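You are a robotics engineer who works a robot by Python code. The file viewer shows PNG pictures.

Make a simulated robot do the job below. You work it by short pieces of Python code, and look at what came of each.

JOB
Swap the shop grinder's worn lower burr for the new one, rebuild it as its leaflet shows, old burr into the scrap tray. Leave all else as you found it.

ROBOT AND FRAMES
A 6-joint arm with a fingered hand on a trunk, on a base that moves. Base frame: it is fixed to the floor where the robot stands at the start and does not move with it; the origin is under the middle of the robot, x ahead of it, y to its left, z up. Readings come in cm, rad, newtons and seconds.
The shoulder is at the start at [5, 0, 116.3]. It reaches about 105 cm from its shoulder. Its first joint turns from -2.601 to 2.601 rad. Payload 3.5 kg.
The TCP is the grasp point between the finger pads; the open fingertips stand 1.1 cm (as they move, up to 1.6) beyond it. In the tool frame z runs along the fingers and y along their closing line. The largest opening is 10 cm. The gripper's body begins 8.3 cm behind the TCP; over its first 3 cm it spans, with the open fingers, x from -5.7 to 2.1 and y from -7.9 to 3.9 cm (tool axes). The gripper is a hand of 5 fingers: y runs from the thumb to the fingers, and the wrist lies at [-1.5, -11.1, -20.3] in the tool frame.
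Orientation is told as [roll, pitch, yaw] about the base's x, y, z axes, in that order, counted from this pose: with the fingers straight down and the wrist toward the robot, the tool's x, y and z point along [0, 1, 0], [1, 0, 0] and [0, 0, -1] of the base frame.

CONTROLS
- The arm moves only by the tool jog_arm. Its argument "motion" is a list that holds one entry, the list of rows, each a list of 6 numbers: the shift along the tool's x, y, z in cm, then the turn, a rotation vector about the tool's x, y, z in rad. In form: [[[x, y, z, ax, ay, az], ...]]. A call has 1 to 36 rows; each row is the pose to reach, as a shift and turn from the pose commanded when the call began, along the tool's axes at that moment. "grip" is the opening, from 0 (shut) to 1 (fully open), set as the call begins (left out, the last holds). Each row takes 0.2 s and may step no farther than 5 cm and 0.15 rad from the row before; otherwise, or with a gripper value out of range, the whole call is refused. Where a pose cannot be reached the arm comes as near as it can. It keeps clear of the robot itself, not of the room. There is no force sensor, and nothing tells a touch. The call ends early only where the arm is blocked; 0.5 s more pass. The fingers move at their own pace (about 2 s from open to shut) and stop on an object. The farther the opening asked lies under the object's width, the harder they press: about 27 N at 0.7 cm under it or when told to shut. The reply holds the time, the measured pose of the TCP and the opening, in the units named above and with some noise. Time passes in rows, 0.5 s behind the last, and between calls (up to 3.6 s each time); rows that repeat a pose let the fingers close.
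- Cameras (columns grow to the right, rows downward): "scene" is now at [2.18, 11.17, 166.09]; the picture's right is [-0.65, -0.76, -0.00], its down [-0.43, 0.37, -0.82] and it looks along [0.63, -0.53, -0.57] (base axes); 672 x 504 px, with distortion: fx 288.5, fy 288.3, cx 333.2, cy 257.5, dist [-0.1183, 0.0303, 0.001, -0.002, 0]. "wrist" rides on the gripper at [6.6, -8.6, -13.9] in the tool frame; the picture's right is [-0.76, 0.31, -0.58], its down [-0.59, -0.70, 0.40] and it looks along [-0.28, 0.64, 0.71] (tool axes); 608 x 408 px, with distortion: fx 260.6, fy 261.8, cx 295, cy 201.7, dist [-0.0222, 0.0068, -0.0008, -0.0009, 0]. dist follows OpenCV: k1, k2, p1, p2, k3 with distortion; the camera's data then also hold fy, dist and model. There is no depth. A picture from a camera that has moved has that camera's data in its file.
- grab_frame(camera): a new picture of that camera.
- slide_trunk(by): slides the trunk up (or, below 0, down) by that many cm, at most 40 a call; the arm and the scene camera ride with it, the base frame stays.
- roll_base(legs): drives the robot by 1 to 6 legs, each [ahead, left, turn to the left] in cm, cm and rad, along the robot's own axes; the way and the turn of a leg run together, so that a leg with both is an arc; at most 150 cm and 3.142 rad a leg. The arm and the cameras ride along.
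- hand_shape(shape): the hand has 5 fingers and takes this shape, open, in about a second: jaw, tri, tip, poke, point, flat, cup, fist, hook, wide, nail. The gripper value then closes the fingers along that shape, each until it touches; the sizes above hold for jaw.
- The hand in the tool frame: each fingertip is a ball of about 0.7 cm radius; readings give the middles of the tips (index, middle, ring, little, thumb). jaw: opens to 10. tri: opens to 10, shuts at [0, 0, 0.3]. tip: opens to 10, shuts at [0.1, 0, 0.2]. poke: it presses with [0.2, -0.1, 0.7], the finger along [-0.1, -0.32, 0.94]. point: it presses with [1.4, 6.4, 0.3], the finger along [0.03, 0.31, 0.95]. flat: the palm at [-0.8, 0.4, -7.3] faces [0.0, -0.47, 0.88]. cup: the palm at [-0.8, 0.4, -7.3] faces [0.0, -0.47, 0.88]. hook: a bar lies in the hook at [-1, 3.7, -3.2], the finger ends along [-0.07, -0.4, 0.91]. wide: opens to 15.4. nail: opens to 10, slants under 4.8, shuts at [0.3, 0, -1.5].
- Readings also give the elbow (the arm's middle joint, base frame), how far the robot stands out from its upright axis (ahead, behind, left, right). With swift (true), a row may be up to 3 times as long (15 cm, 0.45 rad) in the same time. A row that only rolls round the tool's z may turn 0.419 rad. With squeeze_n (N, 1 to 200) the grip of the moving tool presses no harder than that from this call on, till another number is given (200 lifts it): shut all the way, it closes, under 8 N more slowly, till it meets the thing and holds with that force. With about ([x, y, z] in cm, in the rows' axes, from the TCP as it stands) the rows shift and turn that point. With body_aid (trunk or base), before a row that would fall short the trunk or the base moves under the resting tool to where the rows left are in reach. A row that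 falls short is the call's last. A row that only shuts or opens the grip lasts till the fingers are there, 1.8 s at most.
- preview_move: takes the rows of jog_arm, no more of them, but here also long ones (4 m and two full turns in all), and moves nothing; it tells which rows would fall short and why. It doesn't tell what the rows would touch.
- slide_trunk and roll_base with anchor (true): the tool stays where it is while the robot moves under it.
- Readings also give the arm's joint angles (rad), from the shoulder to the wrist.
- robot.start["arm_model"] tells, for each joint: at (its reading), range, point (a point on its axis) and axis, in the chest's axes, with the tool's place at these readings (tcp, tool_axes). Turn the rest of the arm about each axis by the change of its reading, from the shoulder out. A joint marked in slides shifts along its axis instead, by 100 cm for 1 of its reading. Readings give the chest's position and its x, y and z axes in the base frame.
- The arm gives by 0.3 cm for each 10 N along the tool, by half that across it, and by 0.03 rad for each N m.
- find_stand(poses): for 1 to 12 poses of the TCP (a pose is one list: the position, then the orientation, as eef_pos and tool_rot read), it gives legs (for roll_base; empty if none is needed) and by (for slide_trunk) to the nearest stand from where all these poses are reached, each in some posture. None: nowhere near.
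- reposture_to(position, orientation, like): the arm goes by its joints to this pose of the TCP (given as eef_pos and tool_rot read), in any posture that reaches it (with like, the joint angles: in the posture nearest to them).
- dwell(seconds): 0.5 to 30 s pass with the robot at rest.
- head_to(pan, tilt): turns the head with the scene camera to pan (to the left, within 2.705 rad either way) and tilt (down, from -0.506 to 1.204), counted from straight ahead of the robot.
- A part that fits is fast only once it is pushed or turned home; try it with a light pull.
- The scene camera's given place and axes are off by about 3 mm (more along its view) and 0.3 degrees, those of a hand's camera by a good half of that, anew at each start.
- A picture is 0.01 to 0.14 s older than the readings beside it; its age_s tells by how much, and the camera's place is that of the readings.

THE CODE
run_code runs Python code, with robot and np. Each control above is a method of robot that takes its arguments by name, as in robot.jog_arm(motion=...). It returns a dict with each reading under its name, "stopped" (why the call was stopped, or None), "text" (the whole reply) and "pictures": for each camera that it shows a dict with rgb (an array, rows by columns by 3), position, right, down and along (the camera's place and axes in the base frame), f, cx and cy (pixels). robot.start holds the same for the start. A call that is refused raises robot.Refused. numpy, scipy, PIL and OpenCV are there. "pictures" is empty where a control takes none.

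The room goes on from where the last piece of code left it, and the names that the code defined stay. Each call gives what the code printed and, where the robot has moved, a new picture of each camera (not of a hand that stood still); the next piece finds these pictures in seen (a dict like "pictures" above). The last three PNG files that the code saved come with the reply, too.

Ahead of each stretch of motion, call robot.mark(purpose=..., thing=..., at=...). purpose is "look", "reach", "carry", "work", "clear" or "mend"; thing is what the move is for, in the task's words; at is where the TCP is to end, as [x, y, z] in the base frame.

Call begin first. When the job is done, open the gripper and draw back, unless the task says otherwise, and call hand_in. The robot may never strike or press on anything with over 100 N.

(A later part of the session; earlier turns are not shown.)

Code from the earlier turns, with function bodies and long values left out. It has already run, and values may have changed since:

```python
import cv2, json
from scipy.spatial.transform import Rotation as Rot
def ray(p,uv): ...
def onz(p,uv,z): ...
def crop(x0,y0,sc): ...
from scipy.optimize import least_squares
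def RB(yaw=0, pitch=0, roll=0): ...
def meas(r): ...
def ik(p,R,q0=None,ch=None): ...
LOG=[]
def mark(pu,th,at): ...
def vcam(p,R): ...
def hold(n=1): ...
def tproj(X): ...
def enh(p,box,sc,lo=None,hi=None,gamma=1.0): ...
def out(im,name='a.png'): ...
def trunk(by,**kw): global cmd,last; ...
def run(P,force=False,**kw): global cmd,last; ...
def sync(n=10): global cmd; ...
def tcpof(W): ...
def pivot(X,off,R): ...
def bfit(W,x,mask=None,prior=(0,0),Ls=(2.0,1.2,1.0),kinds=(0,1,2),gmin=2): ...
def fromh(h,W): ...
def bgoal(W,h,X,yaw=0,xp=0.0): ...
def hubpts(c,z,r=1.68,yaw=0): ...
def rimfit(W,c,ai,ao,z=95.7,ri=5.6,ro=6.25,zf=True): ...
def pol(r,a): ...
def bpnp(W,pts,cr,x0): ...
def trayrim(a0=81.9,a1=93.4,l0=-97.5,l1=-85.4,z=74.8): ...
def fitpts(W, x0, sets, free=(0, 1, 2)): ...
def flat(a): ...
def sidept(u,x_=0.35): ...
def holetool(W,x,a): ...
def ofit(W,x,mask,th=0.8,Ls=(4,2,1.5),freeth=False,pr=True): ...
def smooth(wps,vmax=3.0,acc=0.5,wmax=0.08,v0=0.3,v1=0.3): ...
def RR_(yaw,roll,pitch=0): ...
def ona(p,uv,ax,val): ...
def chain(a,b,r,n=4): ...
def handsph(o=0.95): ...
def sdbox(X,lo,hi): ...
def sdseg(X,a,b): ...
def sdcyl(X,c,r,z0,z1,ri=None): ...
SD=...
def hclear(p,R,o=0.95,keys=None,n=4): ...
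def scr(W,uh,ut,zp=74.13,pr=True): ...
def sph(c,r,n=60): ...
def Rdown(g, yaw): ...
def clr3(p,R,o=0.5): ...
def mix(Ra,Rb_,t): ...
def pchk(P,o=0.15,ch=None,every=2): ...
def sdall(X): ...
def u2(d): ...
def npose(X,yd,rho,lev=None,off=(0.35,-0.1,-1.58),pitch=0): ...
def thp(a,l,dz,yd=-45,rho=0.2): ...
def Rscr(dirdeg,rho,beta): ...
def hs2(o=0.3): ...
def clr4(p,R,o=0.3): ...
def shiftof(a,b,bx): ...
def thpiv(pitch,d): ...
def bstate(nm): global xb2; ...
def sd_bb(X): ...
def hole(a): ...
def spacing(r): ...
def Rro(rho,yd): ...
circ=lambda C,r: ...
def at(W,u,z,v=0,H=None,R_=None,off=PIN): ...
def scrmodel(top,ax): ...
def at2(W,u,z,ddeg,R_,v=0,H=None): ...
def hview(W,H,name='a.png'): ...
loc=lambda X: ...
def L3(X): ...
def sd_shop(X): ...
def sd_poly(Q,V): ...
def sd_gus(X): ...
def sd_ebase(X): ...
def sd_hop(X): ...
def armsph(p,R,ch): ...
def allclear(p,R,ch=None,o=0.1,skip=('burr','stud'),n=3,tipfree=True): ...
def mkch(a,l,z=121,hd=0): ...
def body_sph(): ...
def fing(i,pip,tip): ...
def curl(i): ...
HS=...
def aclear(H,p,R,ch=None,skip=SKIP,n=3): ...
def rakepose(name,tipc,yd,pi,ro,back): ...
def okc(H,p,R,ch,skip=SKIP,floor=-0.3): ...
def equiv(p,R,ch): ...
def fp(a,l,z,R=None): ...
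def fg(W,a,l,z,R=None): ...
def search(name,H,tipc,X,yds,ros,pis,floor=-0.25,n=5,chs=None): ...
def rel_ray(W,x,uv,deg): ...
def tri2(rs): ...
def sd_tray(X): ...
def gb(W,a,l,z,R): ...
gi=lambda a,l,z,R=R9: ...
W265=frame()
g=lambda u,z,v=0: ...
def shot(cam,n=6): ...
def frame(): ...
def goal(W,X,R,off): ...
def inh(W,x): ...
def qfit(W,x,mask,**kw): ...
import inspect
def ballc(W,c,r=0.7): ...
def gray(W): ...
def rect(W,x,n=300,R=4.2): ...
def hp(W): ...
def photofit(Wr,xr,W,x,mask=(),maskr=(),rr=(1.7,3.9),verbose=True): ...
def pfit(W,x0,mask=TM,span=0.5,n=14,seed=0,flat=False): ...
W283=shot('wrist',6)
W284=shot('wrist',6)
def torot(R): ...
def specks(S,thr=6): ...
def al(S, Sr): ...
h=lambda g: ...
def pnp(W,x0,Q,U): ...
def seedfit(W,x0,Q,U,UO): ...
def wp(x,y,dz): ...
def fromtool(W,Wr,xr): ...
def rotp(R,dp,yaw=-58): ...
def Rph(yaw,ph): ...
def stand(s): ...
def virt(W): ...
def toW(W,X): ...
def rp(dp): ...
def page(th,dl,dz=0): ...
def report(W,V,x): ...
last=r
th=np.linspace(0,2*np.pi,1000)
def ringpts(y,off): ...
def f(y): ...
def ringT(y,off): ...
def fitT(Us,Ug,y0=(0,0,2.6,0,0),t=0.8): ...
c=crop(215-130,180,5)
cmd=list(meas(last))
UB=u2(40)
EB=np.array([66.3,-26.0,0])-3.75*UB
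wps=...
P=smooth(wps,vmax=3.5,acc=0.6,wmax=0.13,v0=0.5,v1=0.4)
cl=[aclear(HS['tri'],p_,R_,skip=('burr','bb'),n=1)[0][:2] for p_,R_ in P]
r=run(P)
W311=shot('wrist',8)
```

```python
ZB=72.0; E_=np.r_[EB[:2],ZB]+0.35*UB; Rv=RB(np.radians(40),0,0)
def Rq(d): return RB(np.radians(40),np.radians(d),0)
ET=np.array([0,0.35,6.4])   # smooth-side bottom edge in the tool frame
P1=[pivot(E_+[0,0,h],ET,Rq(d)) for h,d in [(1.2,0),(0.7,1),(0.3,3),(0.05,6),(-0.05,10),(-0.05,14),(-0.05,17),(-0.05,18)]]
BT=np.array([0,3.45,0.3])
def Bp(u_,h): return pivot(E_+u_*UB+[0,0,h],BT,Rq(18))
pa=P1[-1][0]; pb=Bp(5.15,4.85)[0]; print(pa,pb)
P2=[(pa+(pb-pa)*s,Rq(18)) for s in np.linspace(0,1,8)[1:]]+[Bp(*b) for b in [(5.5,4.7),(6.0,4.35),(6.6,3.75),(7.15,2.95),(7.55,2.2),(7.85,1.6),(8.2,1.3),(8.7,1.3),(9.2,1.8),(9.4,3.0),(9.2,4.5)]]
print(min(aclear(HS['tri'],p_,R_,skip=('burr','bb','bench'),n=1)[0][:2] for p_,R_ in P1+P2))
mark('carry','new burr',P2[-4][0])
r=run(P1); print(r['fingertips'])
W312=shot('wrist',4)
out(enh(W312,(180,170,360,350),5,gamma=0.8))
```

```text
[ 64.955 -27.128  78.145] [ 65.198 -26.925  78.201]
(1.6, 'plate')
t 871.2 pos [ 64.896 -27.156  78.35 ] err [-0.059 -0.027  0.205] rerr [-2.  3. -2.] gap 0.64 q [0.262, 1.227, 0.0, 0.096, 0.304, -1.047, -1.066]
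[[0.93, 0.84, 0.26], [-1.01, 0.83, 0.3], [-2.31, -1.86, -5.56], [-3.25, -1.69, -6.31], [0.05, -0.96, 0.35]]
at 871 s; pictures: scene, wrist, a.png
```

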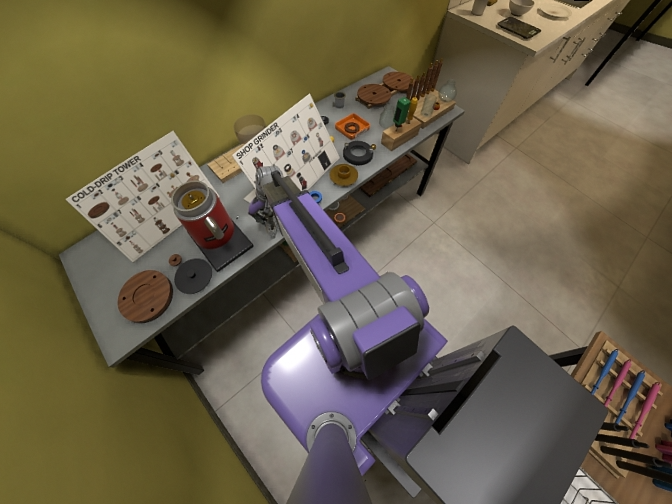

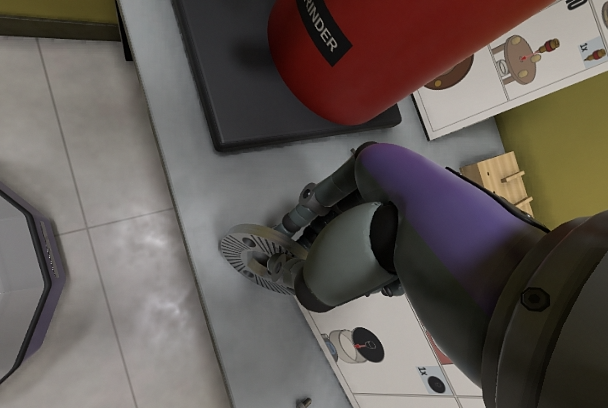

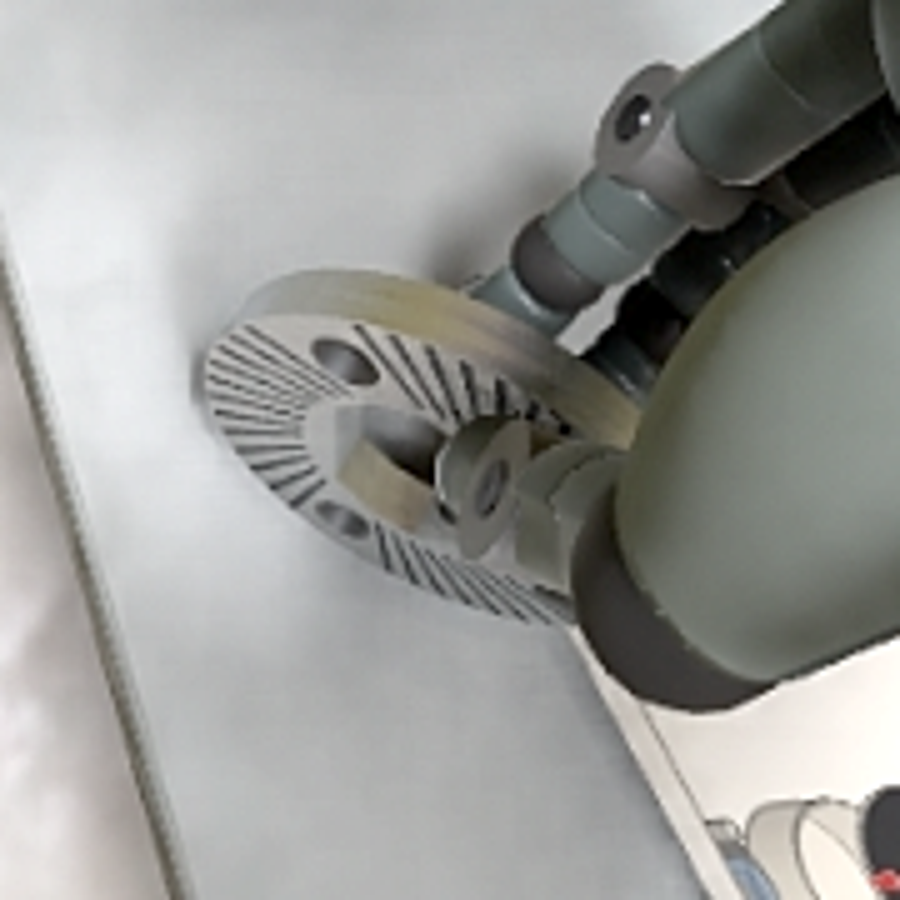

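```python
r=run(P2,grip=0.55); print(r['fingertips'])
W313=shot('wrist',8)
out(enh(W313,(140,170,360,390),4.2,gamma=0.8))
```

```text
t 877.4 pos [ 68.119 -24.48   77.71 ] err [-0.182 -0.159 -0.141] rerr [-5.  2. -1.] gap 5.55 q [0.201, 1.234, 0.0, 0.12, 0.29, -1.037, -1.002]
[[0.89, 3.49, 0.41], [-0.75, 3.49, 0.44], [-2.46, -1.56, -4.06], [-3.29, -1.68, -4.92], [-0.04, -3.49, 0.22]]
at 877 s; pictures: scene, wrist, a.png
```

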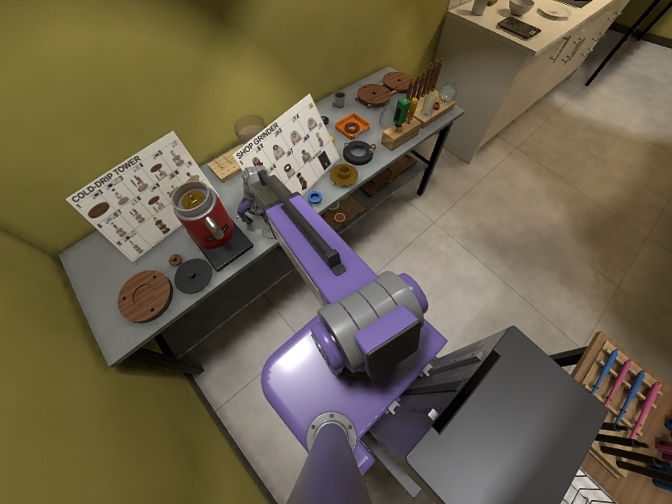

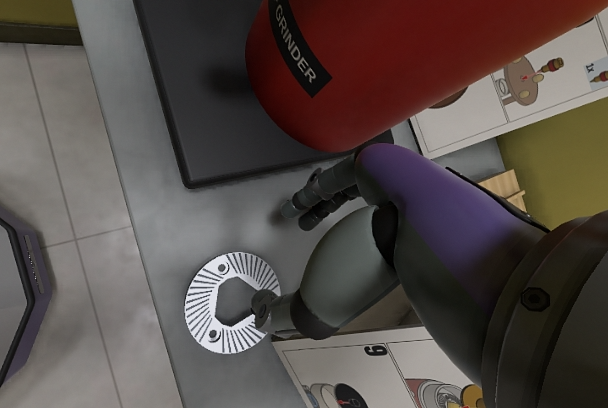

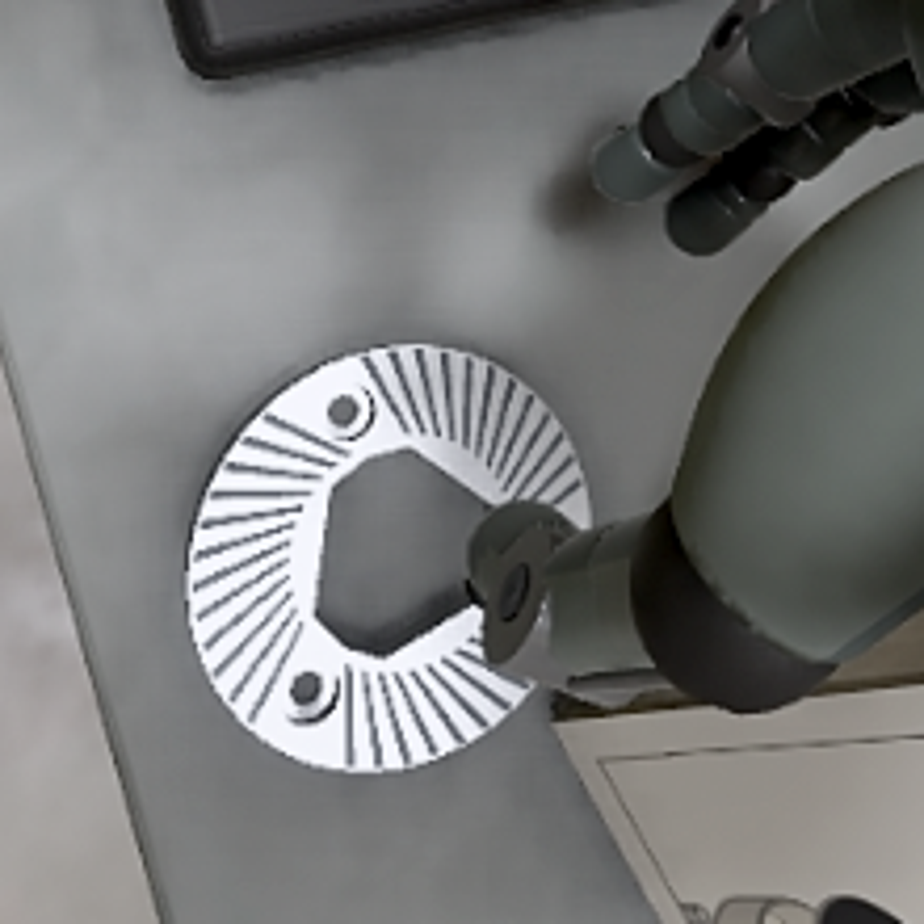

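```python
c=crop(140,170,4.2)
MT=[np.array([c(460,540),c(490,495),c(580,500),c(680,470),c(1000,400),c(1000,720),c(480,690)])]
X0=onz(W313,c(395,555),72.7)
xB=pfit(W313,np.r_[X0,0,0,np.radians(-20)],MT,span=0.3)
out(np.hstack([enh(W311,(307,164,331,188),24),enh(W284,(115,310,139,334),24)]),'a.png')
out(np.hstack([enh(W283,(210,316,234,340),24),enh(W312,(292,384,316,408),24)]),'b.png')
print(tcpof(W313)[0],W313['cmd'][0])
print(HS.keys())
```

```text
pfit [ 65.025 -27.577  72.701] [  0.3  -0.1 -22.6] n 1309 rms 0.29 inh (array([-0.36, -2.58,  6.37]), array([-0.006, -0.318, -0.948]))
[ 68.189 -24.427  77.935] [ 68.301 -24.321  77.851]
dict_keys(['jaw', 'tri', 'point', 'hook', 'nail', 'nailopen'])
at 877 s; pictures: a.png, b.png
```

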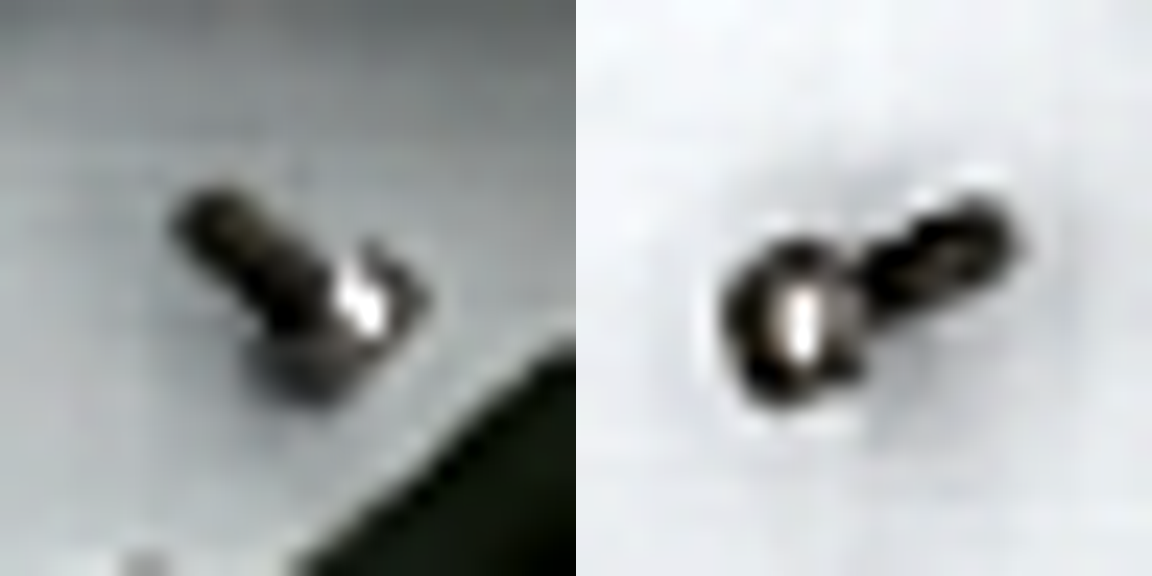

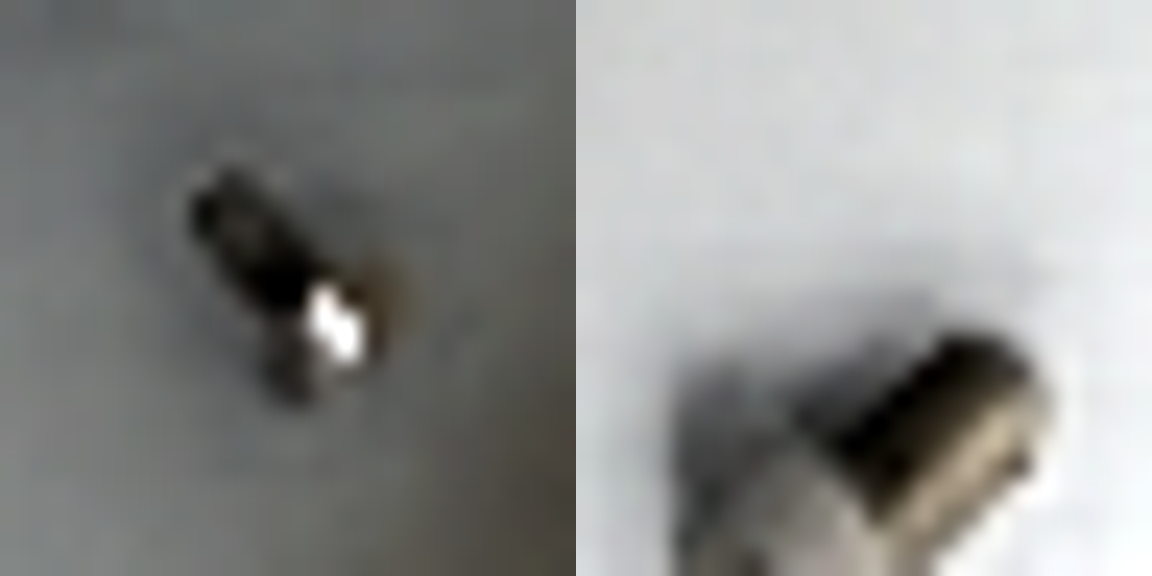

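```python
c=crop(307,164,24); H1,T1=scr(W311,c(338,325),c(205,210),zp=71.95)
c=crop(210,316,24); scr(W283,c(335,330),c(205,195),zp=71.95)
c=crop(115-24,310,24); H2,T2=scr(W284,c(795,322),c(1000,235),zp=71.95)
SK=('burr','stud','bb','bench')
def nclear(X,yaw,roll=0,pitch=0,H='nail',ch=None,skip=SK):
    R_=RB(np.radians(yaw),np.radians(pitch),np.radians(roll)); p_=np.array(X)-R_@np.array([0.3,0,-0.45]); q,bad=ik(p_,R_,None,ch)
    return aclear(HS[H],p_,R_,ch,skip=skip,n=2),bad
for yw in (0,15,30,45):
    print('s1',yw,[ (ro,nclear(np.r_[H1[:2]+0.75*u2(yw+90)[:2],72],yw,ro)[0][0]) for ro in (0,8,15)])
for yw in (-110,-95,-80,-65,100): print('s2',yw,nclear(np.r_[H2[:2]+0.75*u2(yw+90)[:2],72],yw))
for a in (0,120,240):
    Hh=hole(a); ang=np.degrees(xB[5])+a
    print('hole',round(ang),Hh.round(1),[(yw,nclear(Hh,yw)[0][0][0],nclear(Hh,yw)[1]) for yw in range(-120,121,20) if min(abs((yw-ang+90)%180-90),99)<=42])
# leaflet check: its left bottom corner now
c=crop(140,170,4.2); print('leaflet corner',onz(W313,c(552,722),72.3))
```

```text
head [ 79.202 -20.81   72.37 ] tip [ 78.828 -19.929  72.15 ] len 0.98 dir 113.0 | tool [-4.049 16.962  7.666] [-3.134 17.238  7.89 ]
head [ 79.137 -20.72   72.37 ] tip [ 78.601 -19.73   72.15 ] len 1.15 dir 118.0 | tool [-7.539 -0.574 27.05 ] [-6.472 -0.216 27.271]
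head [ 64.689 -40.982  72.37 ] tip [ 65.769 -41.045  72.15 ] len 1.1 dir -3.0 | tool [ 4.327 -4.816 32.281] [ 3.654 -3.967 32.496]
s1 0 [(0, (-0.5, 'body', [7.0, -9.0, -15.0])), (8, (0.5, 'body', [7.0, -9.0, -15.0])), (15, (0.3, 'shop', [-2.0, -7.0, -15.0]))]
s1 15 [(0, (0.1, 'body', [1.0, 2.0, -9.0])), (8, (0.0, 'shop', [-2.0, -7.0, -15.0])), (15, (-1.8, 'shop', [-2.0, -7.0, -15.0]))]
s1 30 [(0, (-0.5, 'body', [1.0, 2.0, -9.0])), (8, (-1.7, 'shop', [-2.0, -7.0, -15.0])), (15, (-3.2, 'shop', [-2.0, -7.0, -15.0]))]
s1 45 [(0, (-1.5, 'body', [1.0, 5.0, -8.0])), (8, (-3.5, 'shop', [-2.0, -9.0, -18.0])), (15, (-4.4, 'shop', [-2.0, -9.0, -18.0]))]
s2 -110 ([(-1.4, 'shop', [7.0, -9.0, -15.0]), (0.8, 'gus', [7.0, -9.0, -15.0])], [])
s2 -95 ([(-0.2, 'shop', [7.0, -9.0, -15.0]), (1.5, 'ebase', [1.0, -4.0, -2.0])], [])
s2 -80 ([(1.5, 'shop', [7.0, -9.0, -15.0]), (2.3, 'ebase', [1.0, -4.0, -2.0])], [])
s2 -65 ([(2.2, 'shop', [1.0, 5.0, -4.0]), (2.3, 'ebase', [0.0, 2.0, -2.0])], [])
s2 100 ([(1.2, 'shop', [-4.0, 2.0, -5.0]), (1.6, 'gus', [-4.0, 2.0, -5.0])], [])
hole -23 [ 67.6 -28.7  72.7] [(-60, -1.4, []), (-40, -1.3, []), (-20, -1.2, []), (0, -1.1, []), (120, -1.9, [])]
hole 97 [ 64.7 -24.8  72.7] [(-120, -1.8, []), (-100, -0.7, []), (-80, 0.4, []), (-60, 0.1, []), (60, 1.9, []), (80, 1.5, []), (100, 0.8, []), (120, 0.6, [])]
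hole 217 [ 62.8 -29.3  72.7] [(-120, 2.1, []), (0, 1.1, []), (20, 1.1, []), (40, 0.7, []), (60, 0.9, [])]
leaflet corner [ 66.949 -31.9    72.3  ]
at 877 s; pictures: none, as the robot has not moved
```

```python
def fastclear(X,yaw,H='nail'):
    R_=RB(np.radians(yaw),0,0); p_=np.array(X)-R_@np.array([0.3,0,-0.45]); return aclear(HS[H],p_,R_,None,skip=SK,n=1)[0]
for a in (64.5,65.5):
  for l in (-26,-24.5,-23):
    row=[]
    for ang in (-23,97,217):
        Hh=np.array([a,l,72.7])+2.81*u2(ang)
        best=max((fastclear(Hh,yw)[0]-0.01*abs((yw-ang+90)%180-90),yw,fastclear(Hh,yw)[1]) for yw in range(-110,101,10) if abs((yw-ang+90)%180-90)<=28)
        row.append((round(best[0],1),best[1],best[2]))
    print(a,l,row, 'hop',[fastclear([a,l,72.6],yw,'tri')[:2] for yw in (-60,-45,-30)])
print(HS['point'][25:].round(1).tolist()[:16])
```

```text
64.5 -26 [(-0.3, -30, 'shop'), (0.9, 100, 'plate'), (2.2, 60, 'shop')] hop [(-0.3, 'ebase'), (-0.7, 'ebase'), (0.0, 'ebase')]
64.5 -24.5 [(0.6, -40, 'shop'), (0.2, 100, 'plate'), (2.9, 60, 'plate')] hop [(-0.1, 'spout'), (0.8, 'ebase'), (1.5, 'ebase')]
64.5 -23 [(1.7, -30, 'shop'), (-0.5, 100, 'plate'), (3.1, 30, 'shop')] hop [(-1.4, 'spout'), (1.0, 'spout'), (2.9, 'ebase')]
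65.5 -26 [(-0.7, -40, 'shop'), (0.7, 100, 'plate'), (1.7, 60, 'shop')] hop [(-1.1, 'ebase'), (-0.9, 'ebase'), (-0.2, 'ebase')]
65.5 -24.5 [(0.2, -50, 'shop'), (0.2, 100, 'plate'), (2.6, 60, 'shop')] hop [(-0.4, 'spout'), (0.6, 'ebase'), (1.3, 'ebase')]
65.5 -23 [(1.1, -30, 'shop'), (-0.5, 100, 'plate'), (2.7, 40, 'plate')] hop [(-1.9, 'spout'), (0.1, 'spout'), (2.7, 'ebase')]
[[1.9, 3.3, -2.4, 0.9], [1.9, 1.8, -2.4, 0.9], [1.9, 0.4, -2.5, 0.9], [1.8, 0.0, -2.8, 1.2], [1.6, -1.2, -3.8, 1.2], [1.4, -2.3, -4.7, 1.2], [1.2, -2.5, -5.0, 1.9], [1.0, -2.8, -6.5, 1.9], [0.7, -3.0, -8.0, 1.9], [0.5, -3.3, -9.5, 1.9], [1.0, 3.3, -8.5, 1.0], [1.1, 4.0, -6.5, 1.0], [1.2, 4.8, -4.5, 1.0], [1.2, 4.8, -4.5, 0.8], [1.3, 5.3, -3.1, 0.8], [1.3, 5.9, -1.7, 0.8]]
at 877 s; pictures: none, as the robot has not moved
```

```python
H1=np.array([79.17,-20.76,72.37]); res=[]
for yw in range(-6,21,3):
    for ro in (-2,0,2,4,6,8,10):
        R_=RB(np.radians(yw),0,np.radians(ro)); X=np.r_[H1[:2]+0.75*u2(yw+90)[:2],72]; p_=X-R_@np.array([0.3,0,-0.45])
        a_=aclear(HS['nail'],p_,R_,None,skip=SK,n=3); res.append((a_[0][0],yw,ro,a_))
for x in sorted(res,key=lambda t:-t[0])[:8]: print(x)
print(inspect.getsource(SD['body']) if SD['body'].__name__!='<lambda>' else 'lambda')
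print([ (z,round(float(7.0+3-SD['body'](np.array([[78.45,-9.94-10,z]]))[0]),2)) for z in (75,78,81,84,87,90,93)])
print(HS['nail'][25:45].round(1).tolist())
```

```text
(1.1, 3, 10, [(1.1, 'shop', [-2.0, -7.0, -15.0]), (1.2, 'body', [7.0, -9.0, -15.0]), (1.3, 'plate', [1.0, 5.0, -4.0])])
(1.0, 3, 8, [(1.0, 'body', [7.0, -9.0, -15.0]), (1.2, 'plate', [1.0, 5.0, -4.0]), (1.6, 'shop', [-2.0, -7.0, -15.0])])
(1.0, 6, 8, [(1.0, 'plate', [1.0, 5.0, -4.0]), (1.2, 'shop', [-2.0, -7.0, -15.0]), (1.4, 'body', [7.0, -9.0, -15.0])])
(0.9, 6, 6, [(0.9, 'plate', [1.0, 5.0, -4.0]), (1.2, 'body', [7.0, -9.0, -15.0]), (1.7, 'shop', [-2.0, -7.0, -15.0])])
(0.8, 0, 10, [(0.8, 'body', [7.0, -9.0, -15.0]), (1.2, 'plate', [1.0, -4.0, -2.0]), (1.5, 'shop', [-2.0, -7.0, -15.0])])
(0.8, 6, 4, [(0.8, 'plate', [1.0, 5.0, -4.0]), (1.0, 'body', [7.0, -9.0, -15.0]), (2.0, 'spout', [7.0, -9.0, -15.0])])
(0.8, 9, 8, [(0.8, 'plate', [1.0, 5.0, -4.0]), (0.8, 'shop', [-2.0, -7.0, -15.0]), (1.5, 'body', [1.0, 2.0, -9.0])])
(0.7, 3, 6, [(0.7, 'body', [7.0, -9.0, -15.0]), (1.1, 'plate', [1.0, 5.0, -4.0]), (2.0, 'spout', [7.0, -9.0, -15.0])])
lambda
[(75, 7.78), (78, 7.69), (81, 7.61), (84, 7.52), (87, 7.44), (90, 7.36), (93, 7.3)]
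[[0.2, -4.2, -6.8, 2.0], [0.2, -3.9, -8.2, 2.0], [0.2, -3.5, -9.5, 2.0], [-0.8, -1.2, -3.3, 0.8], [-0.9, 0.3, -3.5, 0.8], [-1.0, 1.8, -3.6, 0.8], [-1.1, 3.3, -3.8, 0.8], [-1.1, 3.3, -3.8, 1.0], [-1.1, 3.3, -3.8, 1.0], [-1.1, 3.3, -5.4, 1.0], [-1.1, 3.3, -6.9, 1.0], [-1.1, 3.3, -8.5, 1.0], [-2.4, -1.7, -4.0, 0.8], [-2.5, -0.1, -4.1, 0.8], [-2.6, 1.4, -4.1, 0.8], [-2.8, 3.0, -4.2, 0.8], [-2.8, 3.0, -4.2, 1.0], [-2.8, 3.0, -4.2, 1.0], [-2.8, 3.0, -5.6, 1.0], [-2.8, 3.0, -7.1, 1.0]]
at 877 s; pictures: none, as the robot has not moved
```

```python
APX=np.array([1.45,-0.1,-0.72])
R1=RB(np.radians(6),0,np.radians(5)); A1=np.r_[H1[:2]+1.9*u2(115)[:2],71.97]
pg=A1-R1@APX; print(pg)
wps=[((70.5,-23.2,76.8),RB(np.radians(18),np.radians(7),np.radians(2))),((74.5,-21.6,75.0),RB(np.radians(6),0,np.radians(5))),(pg+[-0.3,-0.25,2.0],R1)]
P=smooth(wps,vmax=1.6,acc=0.4,wmax=0.1,v0=0.4,v1=0.3); print(len(P))
print(aclear(HS['nailopen'],*cmd,skip=SK,n=2))
print([aclear(HS['nail'] if i>4 else HS['nailopen'],p_,R_,skip=SK,n=1)[0][:2] for i,(p_,R_) in enumerate(P)])
```

```text
[ 78.611 -20.402  71.126]
13
[(2.5, 'shop', [-4.0, -1.0, -10.0]), (2.6, 'body', [0.0, 5.0, -4.0])]
[(2.4, 'shop'), (2.2, 'shop'), (2.0, 'shop'), (1.8, 'shop'), (1.6, 'shop'), (1.3, 'shop'), (1.3, 'shop'), (1.3, 'shop'), (1.4, 'shop'), (1.7, 'body'), (1.5, 'body'), (1.4, 'body'), (1.4, 'body')]
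at 877 s; pictures: none, as the robot has not moved
```

```python
mark('mend','screw',pg)
r=robot.hand_shape(shape='nail'); last=r
r=run(P,grip=0.26); print(r['fingertips'])
W314=shot('wrist',10)
bx=(255,195,335,295)
out(enh(W314,bx,10,gamma=0.8))
```

```text
t 881.4 pos [ 78.347 -20.668  73.2  ] err [ 0.036 -0.016  0.074] rerr [2. 0. 5.] gap 2.65 q [0.143, 1.134, 0.0, 0.161, 0.41, -0.552, -0.489]
[[0.34, 2.07, -1.39], [-0.88, -1.07, -3.2], [-2.46, -1.56, -4.06], [-3.29, -1.68, -4.92], [0.2, -2.13, -1.59]]
at 881 s; pictures: scene, wrist, a.png
```

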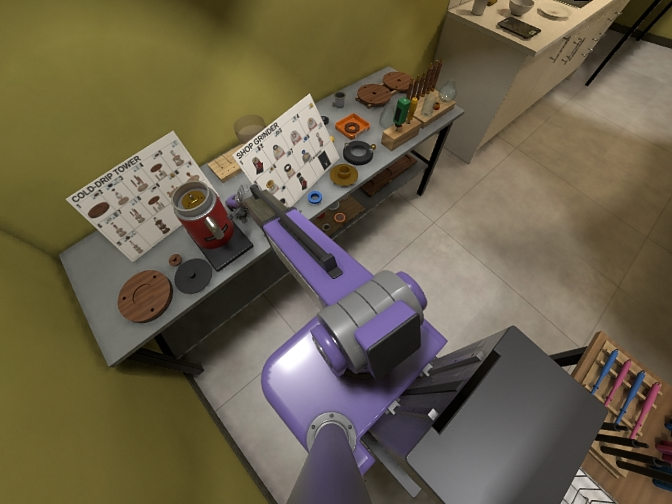

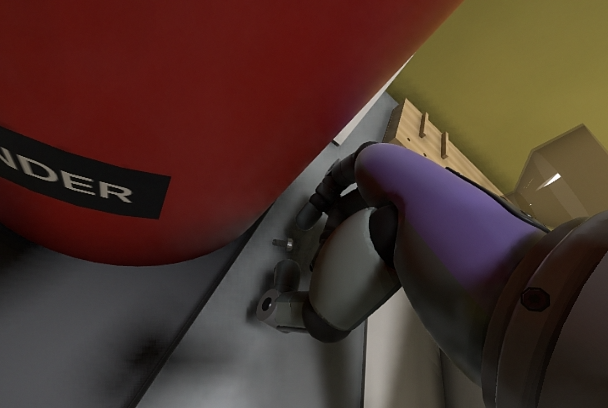

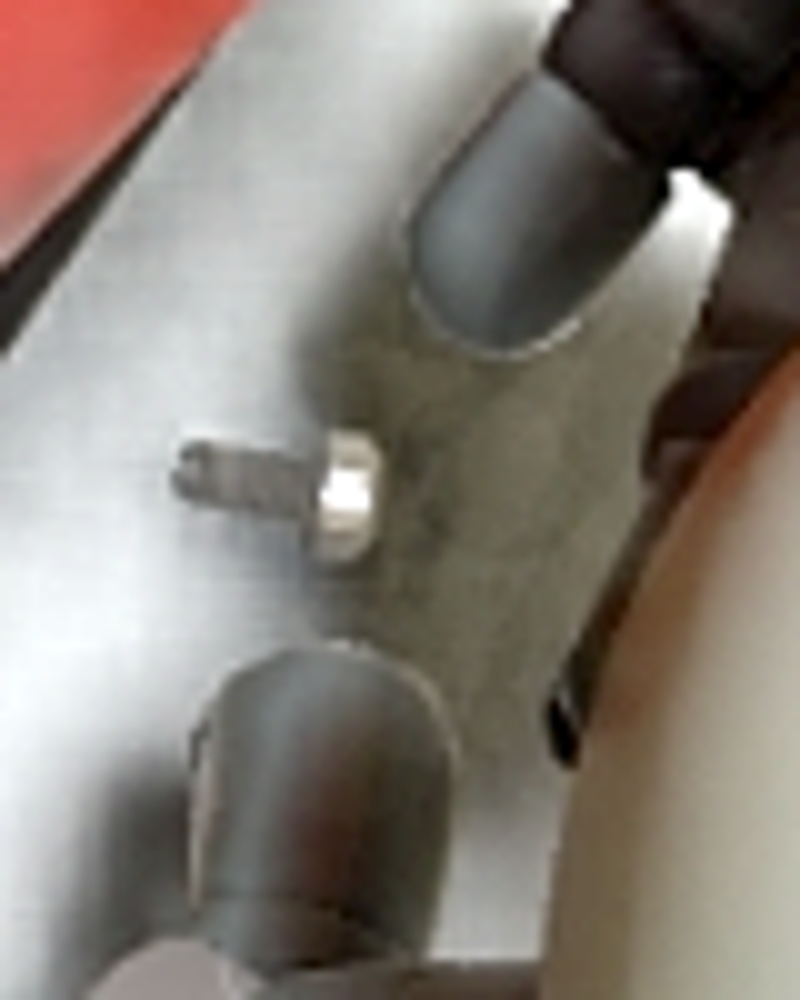

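```python
c=crop(255,195,10)
H1,T1=scr(W314,c(348,495),c(185,472),zp=71.97)
d1=np.degrees(np.arctan2(*(T1-H1)[1::-1])); A1=np.r_[H1[:2]+1.9*u2(d1)[:2],71.97]
pg,Rg=goal(W314,A1,R1,APX); print(pg,cmd[0],tcpof(W314)[0])
print('head in tool at goal',R1.T@(H1-(A1-R1@APX)))
print(aclear(HS['nail'],pg,Rg,skip=SK,n=3))
```

```text
head [ 79.456 -20.807  72.39 ] tip [ 78.909 -19.743  72.17 ] len 1.22 dir 117.0 | tool [-0.31   1.006  0.968] [0.784 0.579 1.288]
[ 78.709 -20.436  70.869] [ 78.311 -20.652  73.126] [ 78.433 -20.697  73.383]
head in tool at goal [-0.278  0.588 -1.293]
[(0.7, 'plate', [1.0, 5.0, -4.0]), (1.2, 'body', [1.0, 2.0, -9.0]), (2.0, 'shop', [-2.0, -7.0, -15.0])]
at 881 s; pictures: none, as the robot has not moved
```

```python
H1,T1=scr(W314,c(348,495),c(185,472),zp=72.1)
A1=np.r_[H1[:2]+1.9*u2(d1)[:2],72.1]
pg,Rg=goal(W314,A1,R1,APX); pg[2]=71.1; p=cmd[0].copy()
mark('reach','screw',pg)
P=[(np.r_[(p[:2]+2*pg[:2])/3,p[2]-0.3],Rg),(np.r_[pg[:2],pg[2]+1.1],Rg),(np.r_[pg[:2],pg[2]+0.55],Rg),(np.r_[pg[:2],pg[2]+0.2],Rg),(pg,Rg)]
r=run(P); print(r['fingertips'])
W315=shot('wrist',10); print(tcpof(W315)[0])
out(enh(W315,bx,10,gamma=0.8))
```

```text
head [ 79.369 -20.77   72.52 ] tip [ 78.827 -19.715  72.3  ] len 1.21 dir 117.0 | tool [-0.252  0.923  0.843] [0.832 0.501 1.162]
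t 882.7 pos [ 78.698 -20.48   71.21 ] err [ 0.077 -0.081  0.11 ] rerr [-2. -5. -1.] gap 2.64 q [0.134, 1.108, 0.0, 0.171, 0.408, -0.511, -0.483]
[[0.33, 1.83, -1.47], [-0.88, -1.07, -3.2], [-2.46, -1.56, -4.06], [-3.29, -1.68, -4.92], [0.2, -2.13, -1.59]]
[ 78.712 -20.357  71.414]
at 883 s; pictures: scene, wrist, a.png
```

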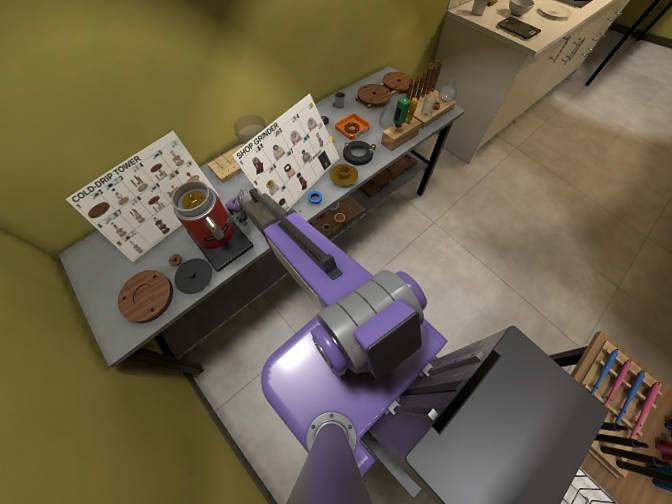

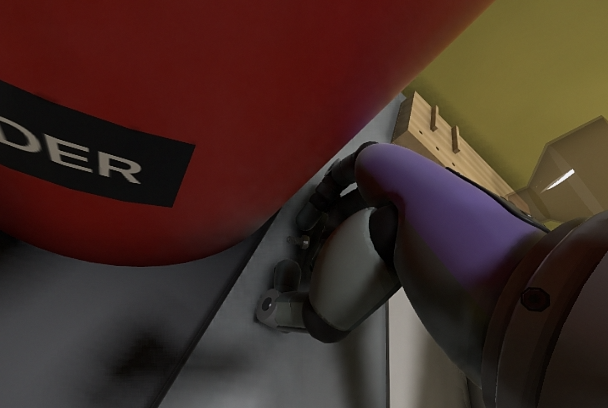

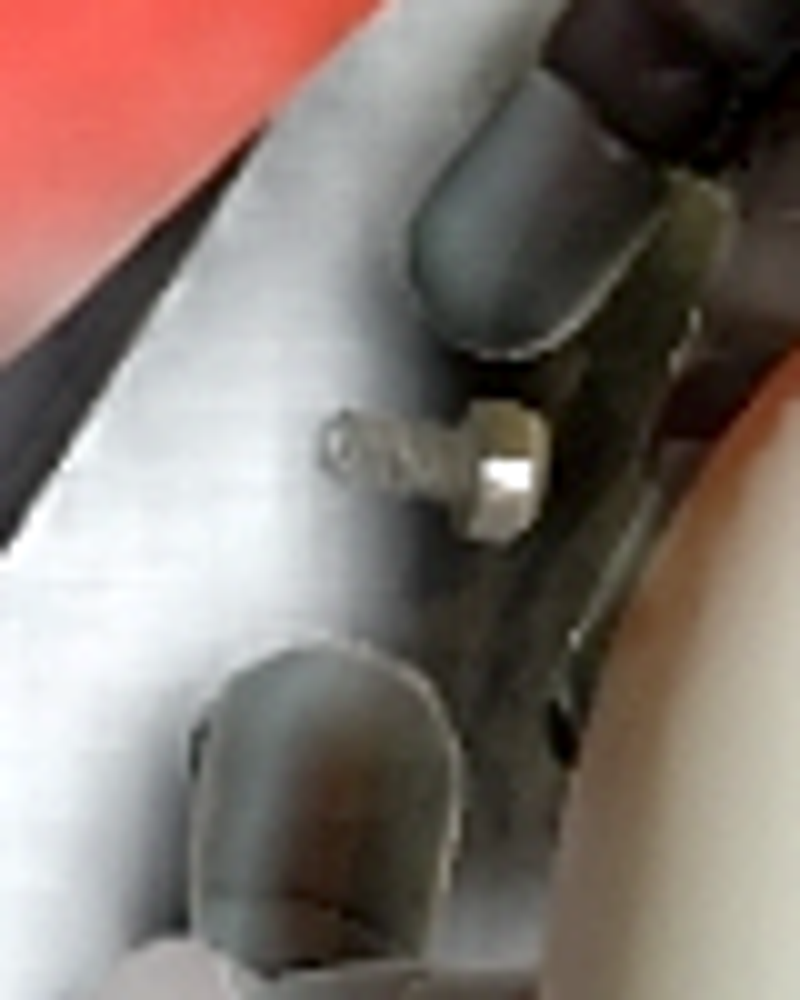

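```python
ims=[]
for k in range(258,274):
    W=globals().get(f'W{k}')
    if W is None: continue
    im=enh(W,(268,208,328,280),3.9,gamma=0.8).copy(); cv2.putText(im,f'{k} {tcpof(W)[0][2]:.2f}',(3,14),0,0.5,(255,255,0),1); ims.append(im)
for W,nm in ((W315,'now'),(W314,'hover')):
    im=enh(W,(268,208,328,280),3.9,gamma=0.8).copy(); cv2.putText(im,nm,(3,14),0,0.5,(255,255,0),1); ims.append(im)
while len(ims)%6: ims.append(ims[-1]*0)
out(np.vstack([np.hstack(ims[i:i+6]) for i in range(0,len(ims),6)]))
print(tri2([ray(W314,c(348,495)),ray(W315,c(503,472))]))
scr(W315,c(503,472),c(338,440),zp=72.1)
```

```text
(array([ 80.286, -21.197,  71.105]), [0.04, 0.04])
head [ 79.194 -20.711  72.52 ] tip [ 78.749 -19.697  72.3  ] len 1.13 dir 114.0 | tool [-0.305  0.447 -1.135] [ 0.727  0.107 -0.827]
at 883 s; pictures: a.png
```

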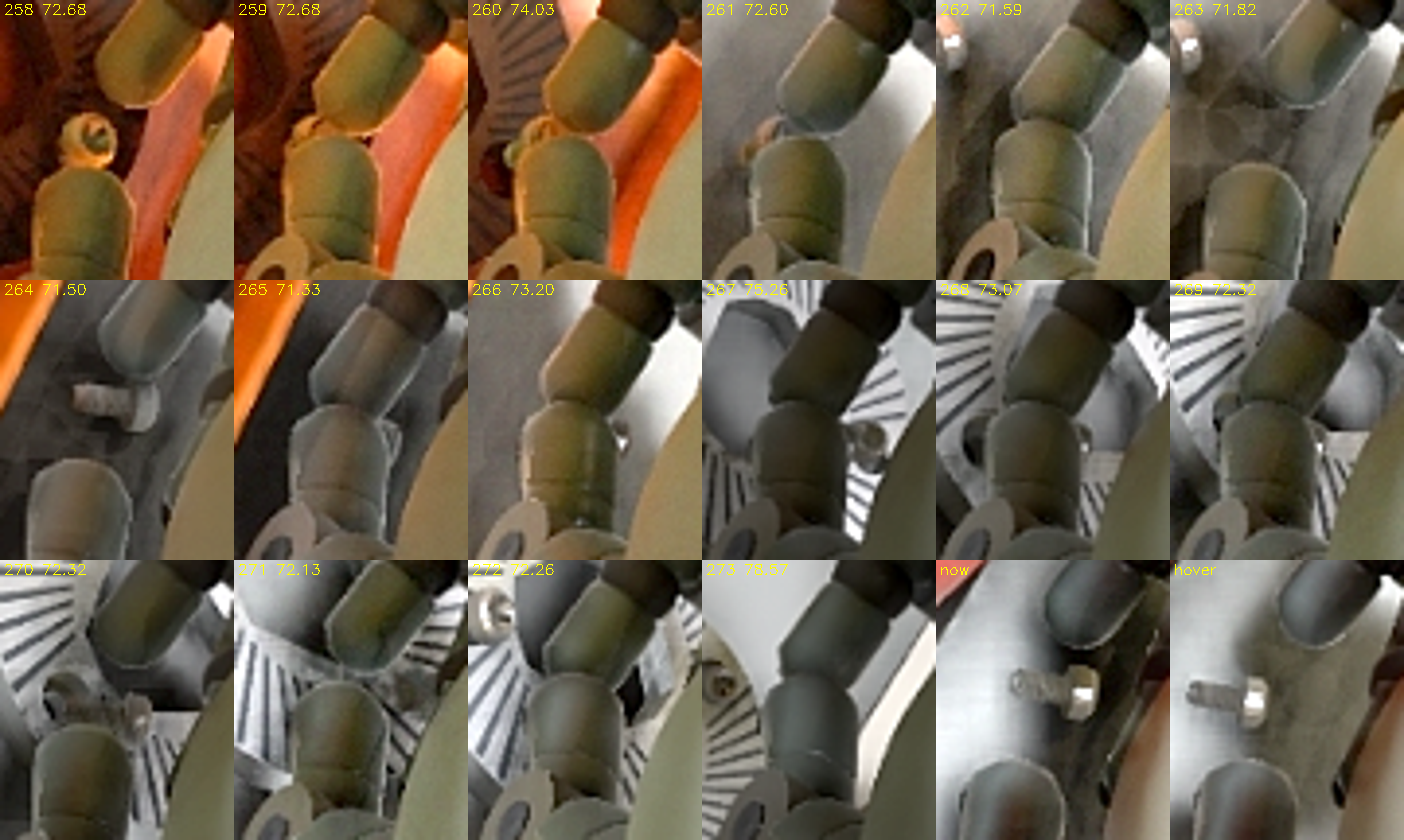

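```python
pg=pg+[0,0,-0.1]
r=run([(pg,Rg)]*2)
r=run(hold(),grip=0,squeeze_n=5); print(r['fingertips'],spacing(r))
if spacing(r)>1.6: r=run(hold(5)); print(r['fingertips'],spacing(r))
W316=shot('wrist',6)
def strip(Ws,box=(268,208,328,280),sc=6):
    out(np.hstack([enh(W,box,sc,gamma=0.7) for W in Ws]))
strip([W316,W265])
```

```text
t 883.6 pos [ 78.746 -20.466  71.21 ] err [ 0.125 -0.067  0.21 ] rerr [ 1. -5.  0.] gap 2.63 q [0.134, 1.107, 0.0, 0.171, 0.412, -0.51, -0.485]
t 884.8 pos [ 78.631 -20.427  71.19 ] err [ 0.01  -0.028  0.19 ] rerr [-2. -3. -1.] gap 0.84 q [0.134, 1.107, 0.0, 0.171, 0.405, -0.515, -0.48]
[[0.34, 0.93, -1.63], [-0.88, -1.07, -3.2], [-2.46, -1.56, -4.06], [-3.29, -1.68, -4.92], [0.23, -1.31, -1.55]] 2.244125664930554
t 886.6 pos [ 78.544 -20.557  71.14 ] err [-0.077 -0.158  0.14 ] rerr [-2. -3. -1.] gap 0.01 q [0.136, 1.107, 0.0, 0.171, 0.405, -0.513, -0.482]
[[0.61, 0.4, -1.68], [-0.84, -1.64, -4.3], [-2.23, -1.93, -5.0], [-3.2, -1.74, -5.77], [0.31, -0.72, -1.63]] 1.1605602095539895
at 887 s; pictures: scene, wrist, a.png
```

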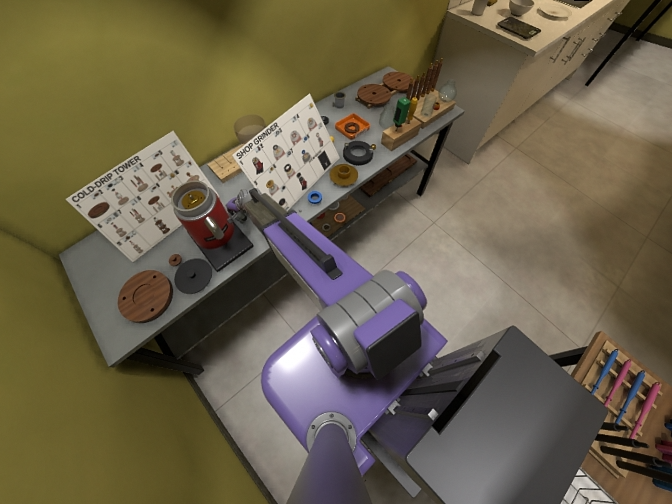

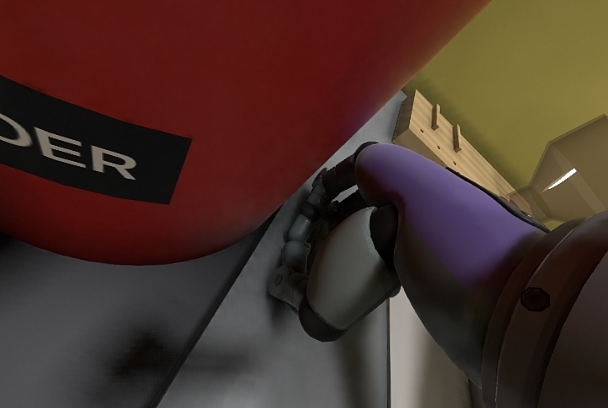

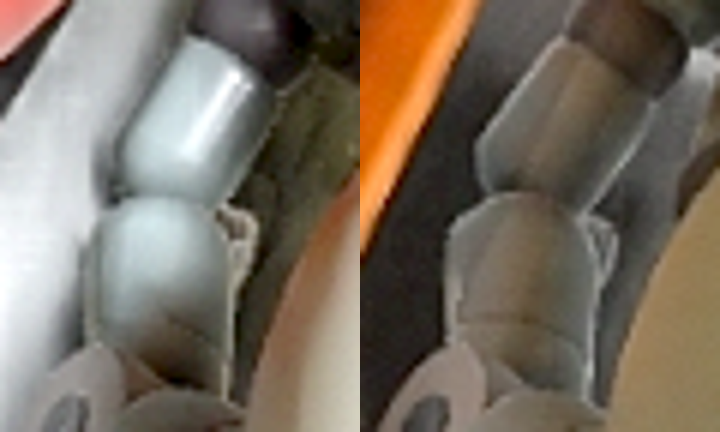

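```python
HOFF_=np.array([0.45,-0.08,-0.45])
RH=RB(np.radians(27),0,0); Hh=hole(240); print(Hh)
ph=Hh+[0,0,1.3]-RH@HOFF_
p=cmd[0].copy()
wps=[(p+[-0.1,-0.1,1.2],cmd[1]),((76.5,-21.0,73.9),cmd[1]),((70,-22.8,74.6),RB(np.radians(12),0,np.radians(1))),((64.3,-27.0,74.4),RB(np.radians(23),0,0)),(ph,RH)]
P=smooth(wps,vmax=1.8,acc=0.35,wmax=0.08,v0=0.3,v1=0.3); print(len(P),ph)
cl=[aclear(HS['nail'],p_,R_,skip=SK,n=1)[0][:2] for p_,R_ in P]; print(cl)
assert min(cl)[0]>0.5
mark('carry','screw',ph-[0,0,1.2])
r=run(P); print(r['fingertips'],spacing(r))
W317=shot('wrist',10)
bx=(235,170,355,300)
out(enh(W317,bx,7.5,gamma=0.8))
```

```text
[ 62.793 -29.284  72.689]
16 [ 63.068 -29.648  73.539]
[(0.9, 'plate'), (1.3, 'body'), (1.3, 'body'), (1.5, 'body'), (1.7, 'body'), (1.7, 'shop'), (1.6, 'shop'), (1.6, 'shop'), (1.5, 'shop'), (1.4, 'shop'), (1.1, 'shop'), (1.2, 'shop'), (1.4, 'shop'), (1.6, 'shop'), (1.4, 'shop'), (1.4, 'shop')]
t 890.2 pos [ 63.044 -29.707  73.51 ] err [-0.024 -0.058 -0.029] rerr [-3.  5. -4.] gap 0.01 q [0.408, 1.059, 0.0, 0.063, 0.728, -0.747, -1.325]
[[0.61, 0.4, -1.68], [-0.76, -1.63, -4.66], [-2.3, -1.84, -5.29], [-3.34, -1.74, -6.08], [0.31, -0.72, -1.63]] 1.1605602095539895
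at 890 s; pictures: scene, wrist, a.png
```

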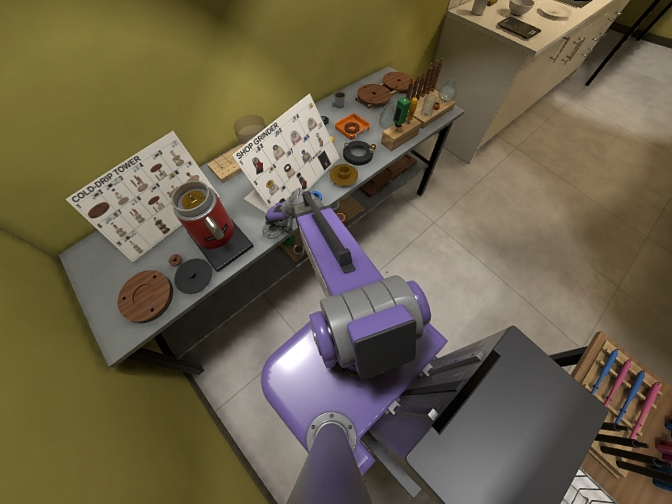

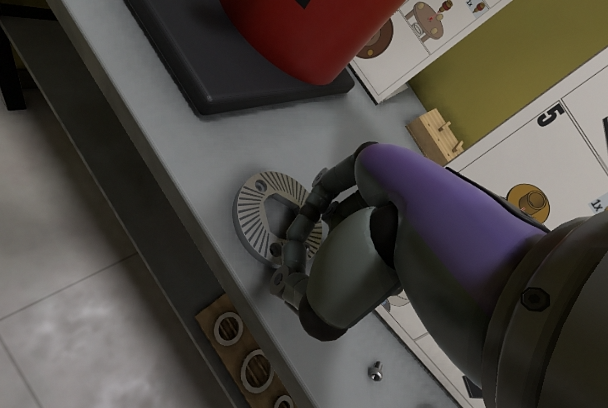

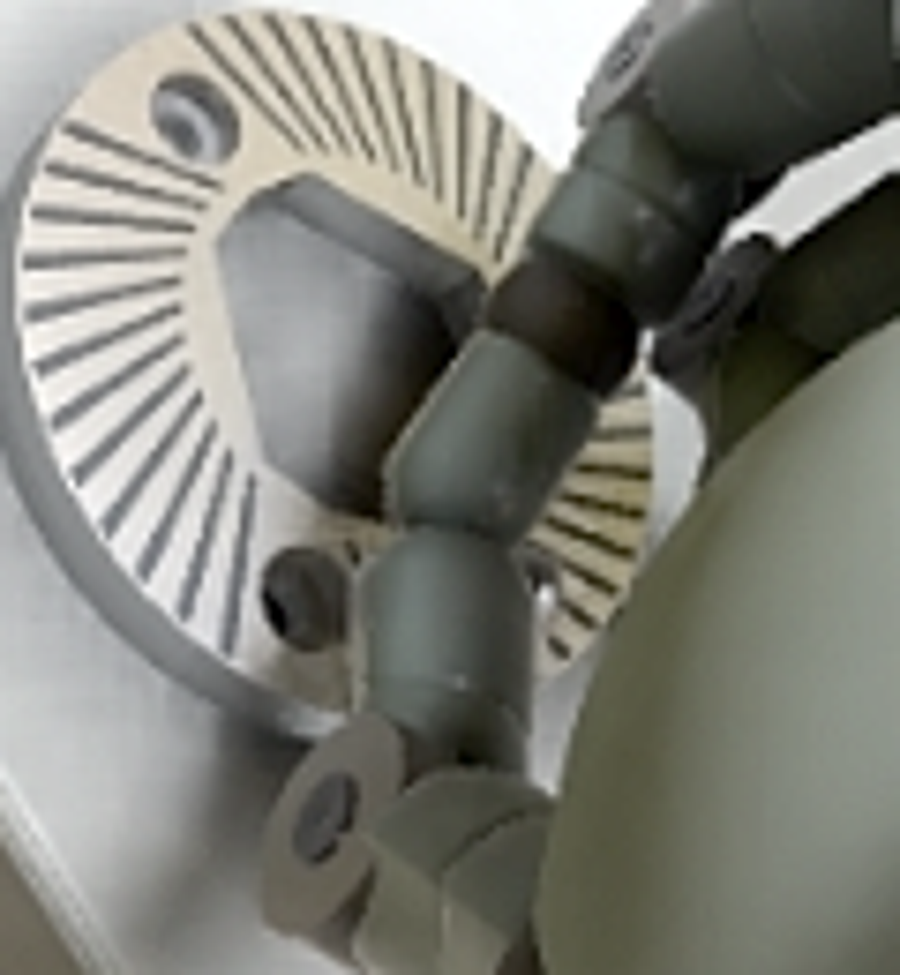

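```python
c=crop(235,170,7.5)
MNS=[np.array([c(340,760),c(345,560),c(375,460),c(470,300),c(560,170),c(600,0),c(1100,0),c(1100,1100),c(250,1100),c(250,800)])]
xB2=pfit(W317,xB,MNS,span=0.25); print(holetool(W317,xB2,240))
ims=[]
for k in list(range(236,258)):
    W=globals().get(f'W{k}')
    if W is None: continue
    t=tcpof(W)[0]
    if not(60<t[0]<70 and -32<t[1]<-18 and t[2]<76): continue
    im=enh(W,(262,208,322,280),3.9,gamma=0.8).copy(); cv2.putText(im,f'{k} {t[2]:.2f}',(3,14),0,0.5,(255,255,0),1); ims.append(im)
for k in (268,269,270,271,272):
    W=globals()[f'W{k}']; im=enh(W,(262,208,322,280),3.9,gamma=0.8).copy(); cv2.putText(im,f'{k} {tcpof(W)[0][2]:.2f}',(3,14),0,0.5,(255,255,0),1); ims.append(im)
while len(ims)%6: ims.append(ims[-1]*0)
out(np.vstack([np.hstack(ims[i:i+6]) for i in range(0,len(ims),6)]))
print([(i,l[0].round(2).tolist()) for i,l in enumerate(LOG) if 60<l[0][0]<70 and -32<l[0][1]<-18 and l[0][2]<74.2 and 230<i<306])
```

```text
pfit [ 65.122 -27.493  72.639] [ -0.1   0.1 -22.8] n 1250 rms 0.32 inh (array([0.98, 2.77, 0.98]), array([ 0.001, -0.006, -1.   ]))
(array([0.48 , 0.004, 0.997]), array([ 62.885, -29.194,  72.646]))
[(235, [66.74, -23.74, 74.0]), (236, [66.59, -23.84, 73.28]), (237, [66.59, -23.84, 73.28]), (246, [67.21, -23.58, 73.35]), (247, [67.24, -23.56, 72.15]), (248, [67.24, -23.56, 72.15]), (249, [67.24, -23.56, 73.45]), (250, [68.75, -24.48, 72.45]), (251, [68.25, -24.68, 74.05]), (252, [69.74, -22.79, 72.27]), (253, [68.45, -24.55, 73.95]), (280, [65.32, -26.48, 72.82]), (281, [65.31, -26.43, 72.16]), (282, [65.31, -26.43, 72.16]), (298, [64.65, -22.0, 72.89]), (299, [64.5, -22.1, 72.16]), (300, [64.5, -22.1, 72.16]), (301, [63.87, -24.21, 72.1]), (302, [63.29, -26.34, 71.96]), (303, [63.19, -27.21, 72.02])]
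at 890 s; pictures: a.png
```

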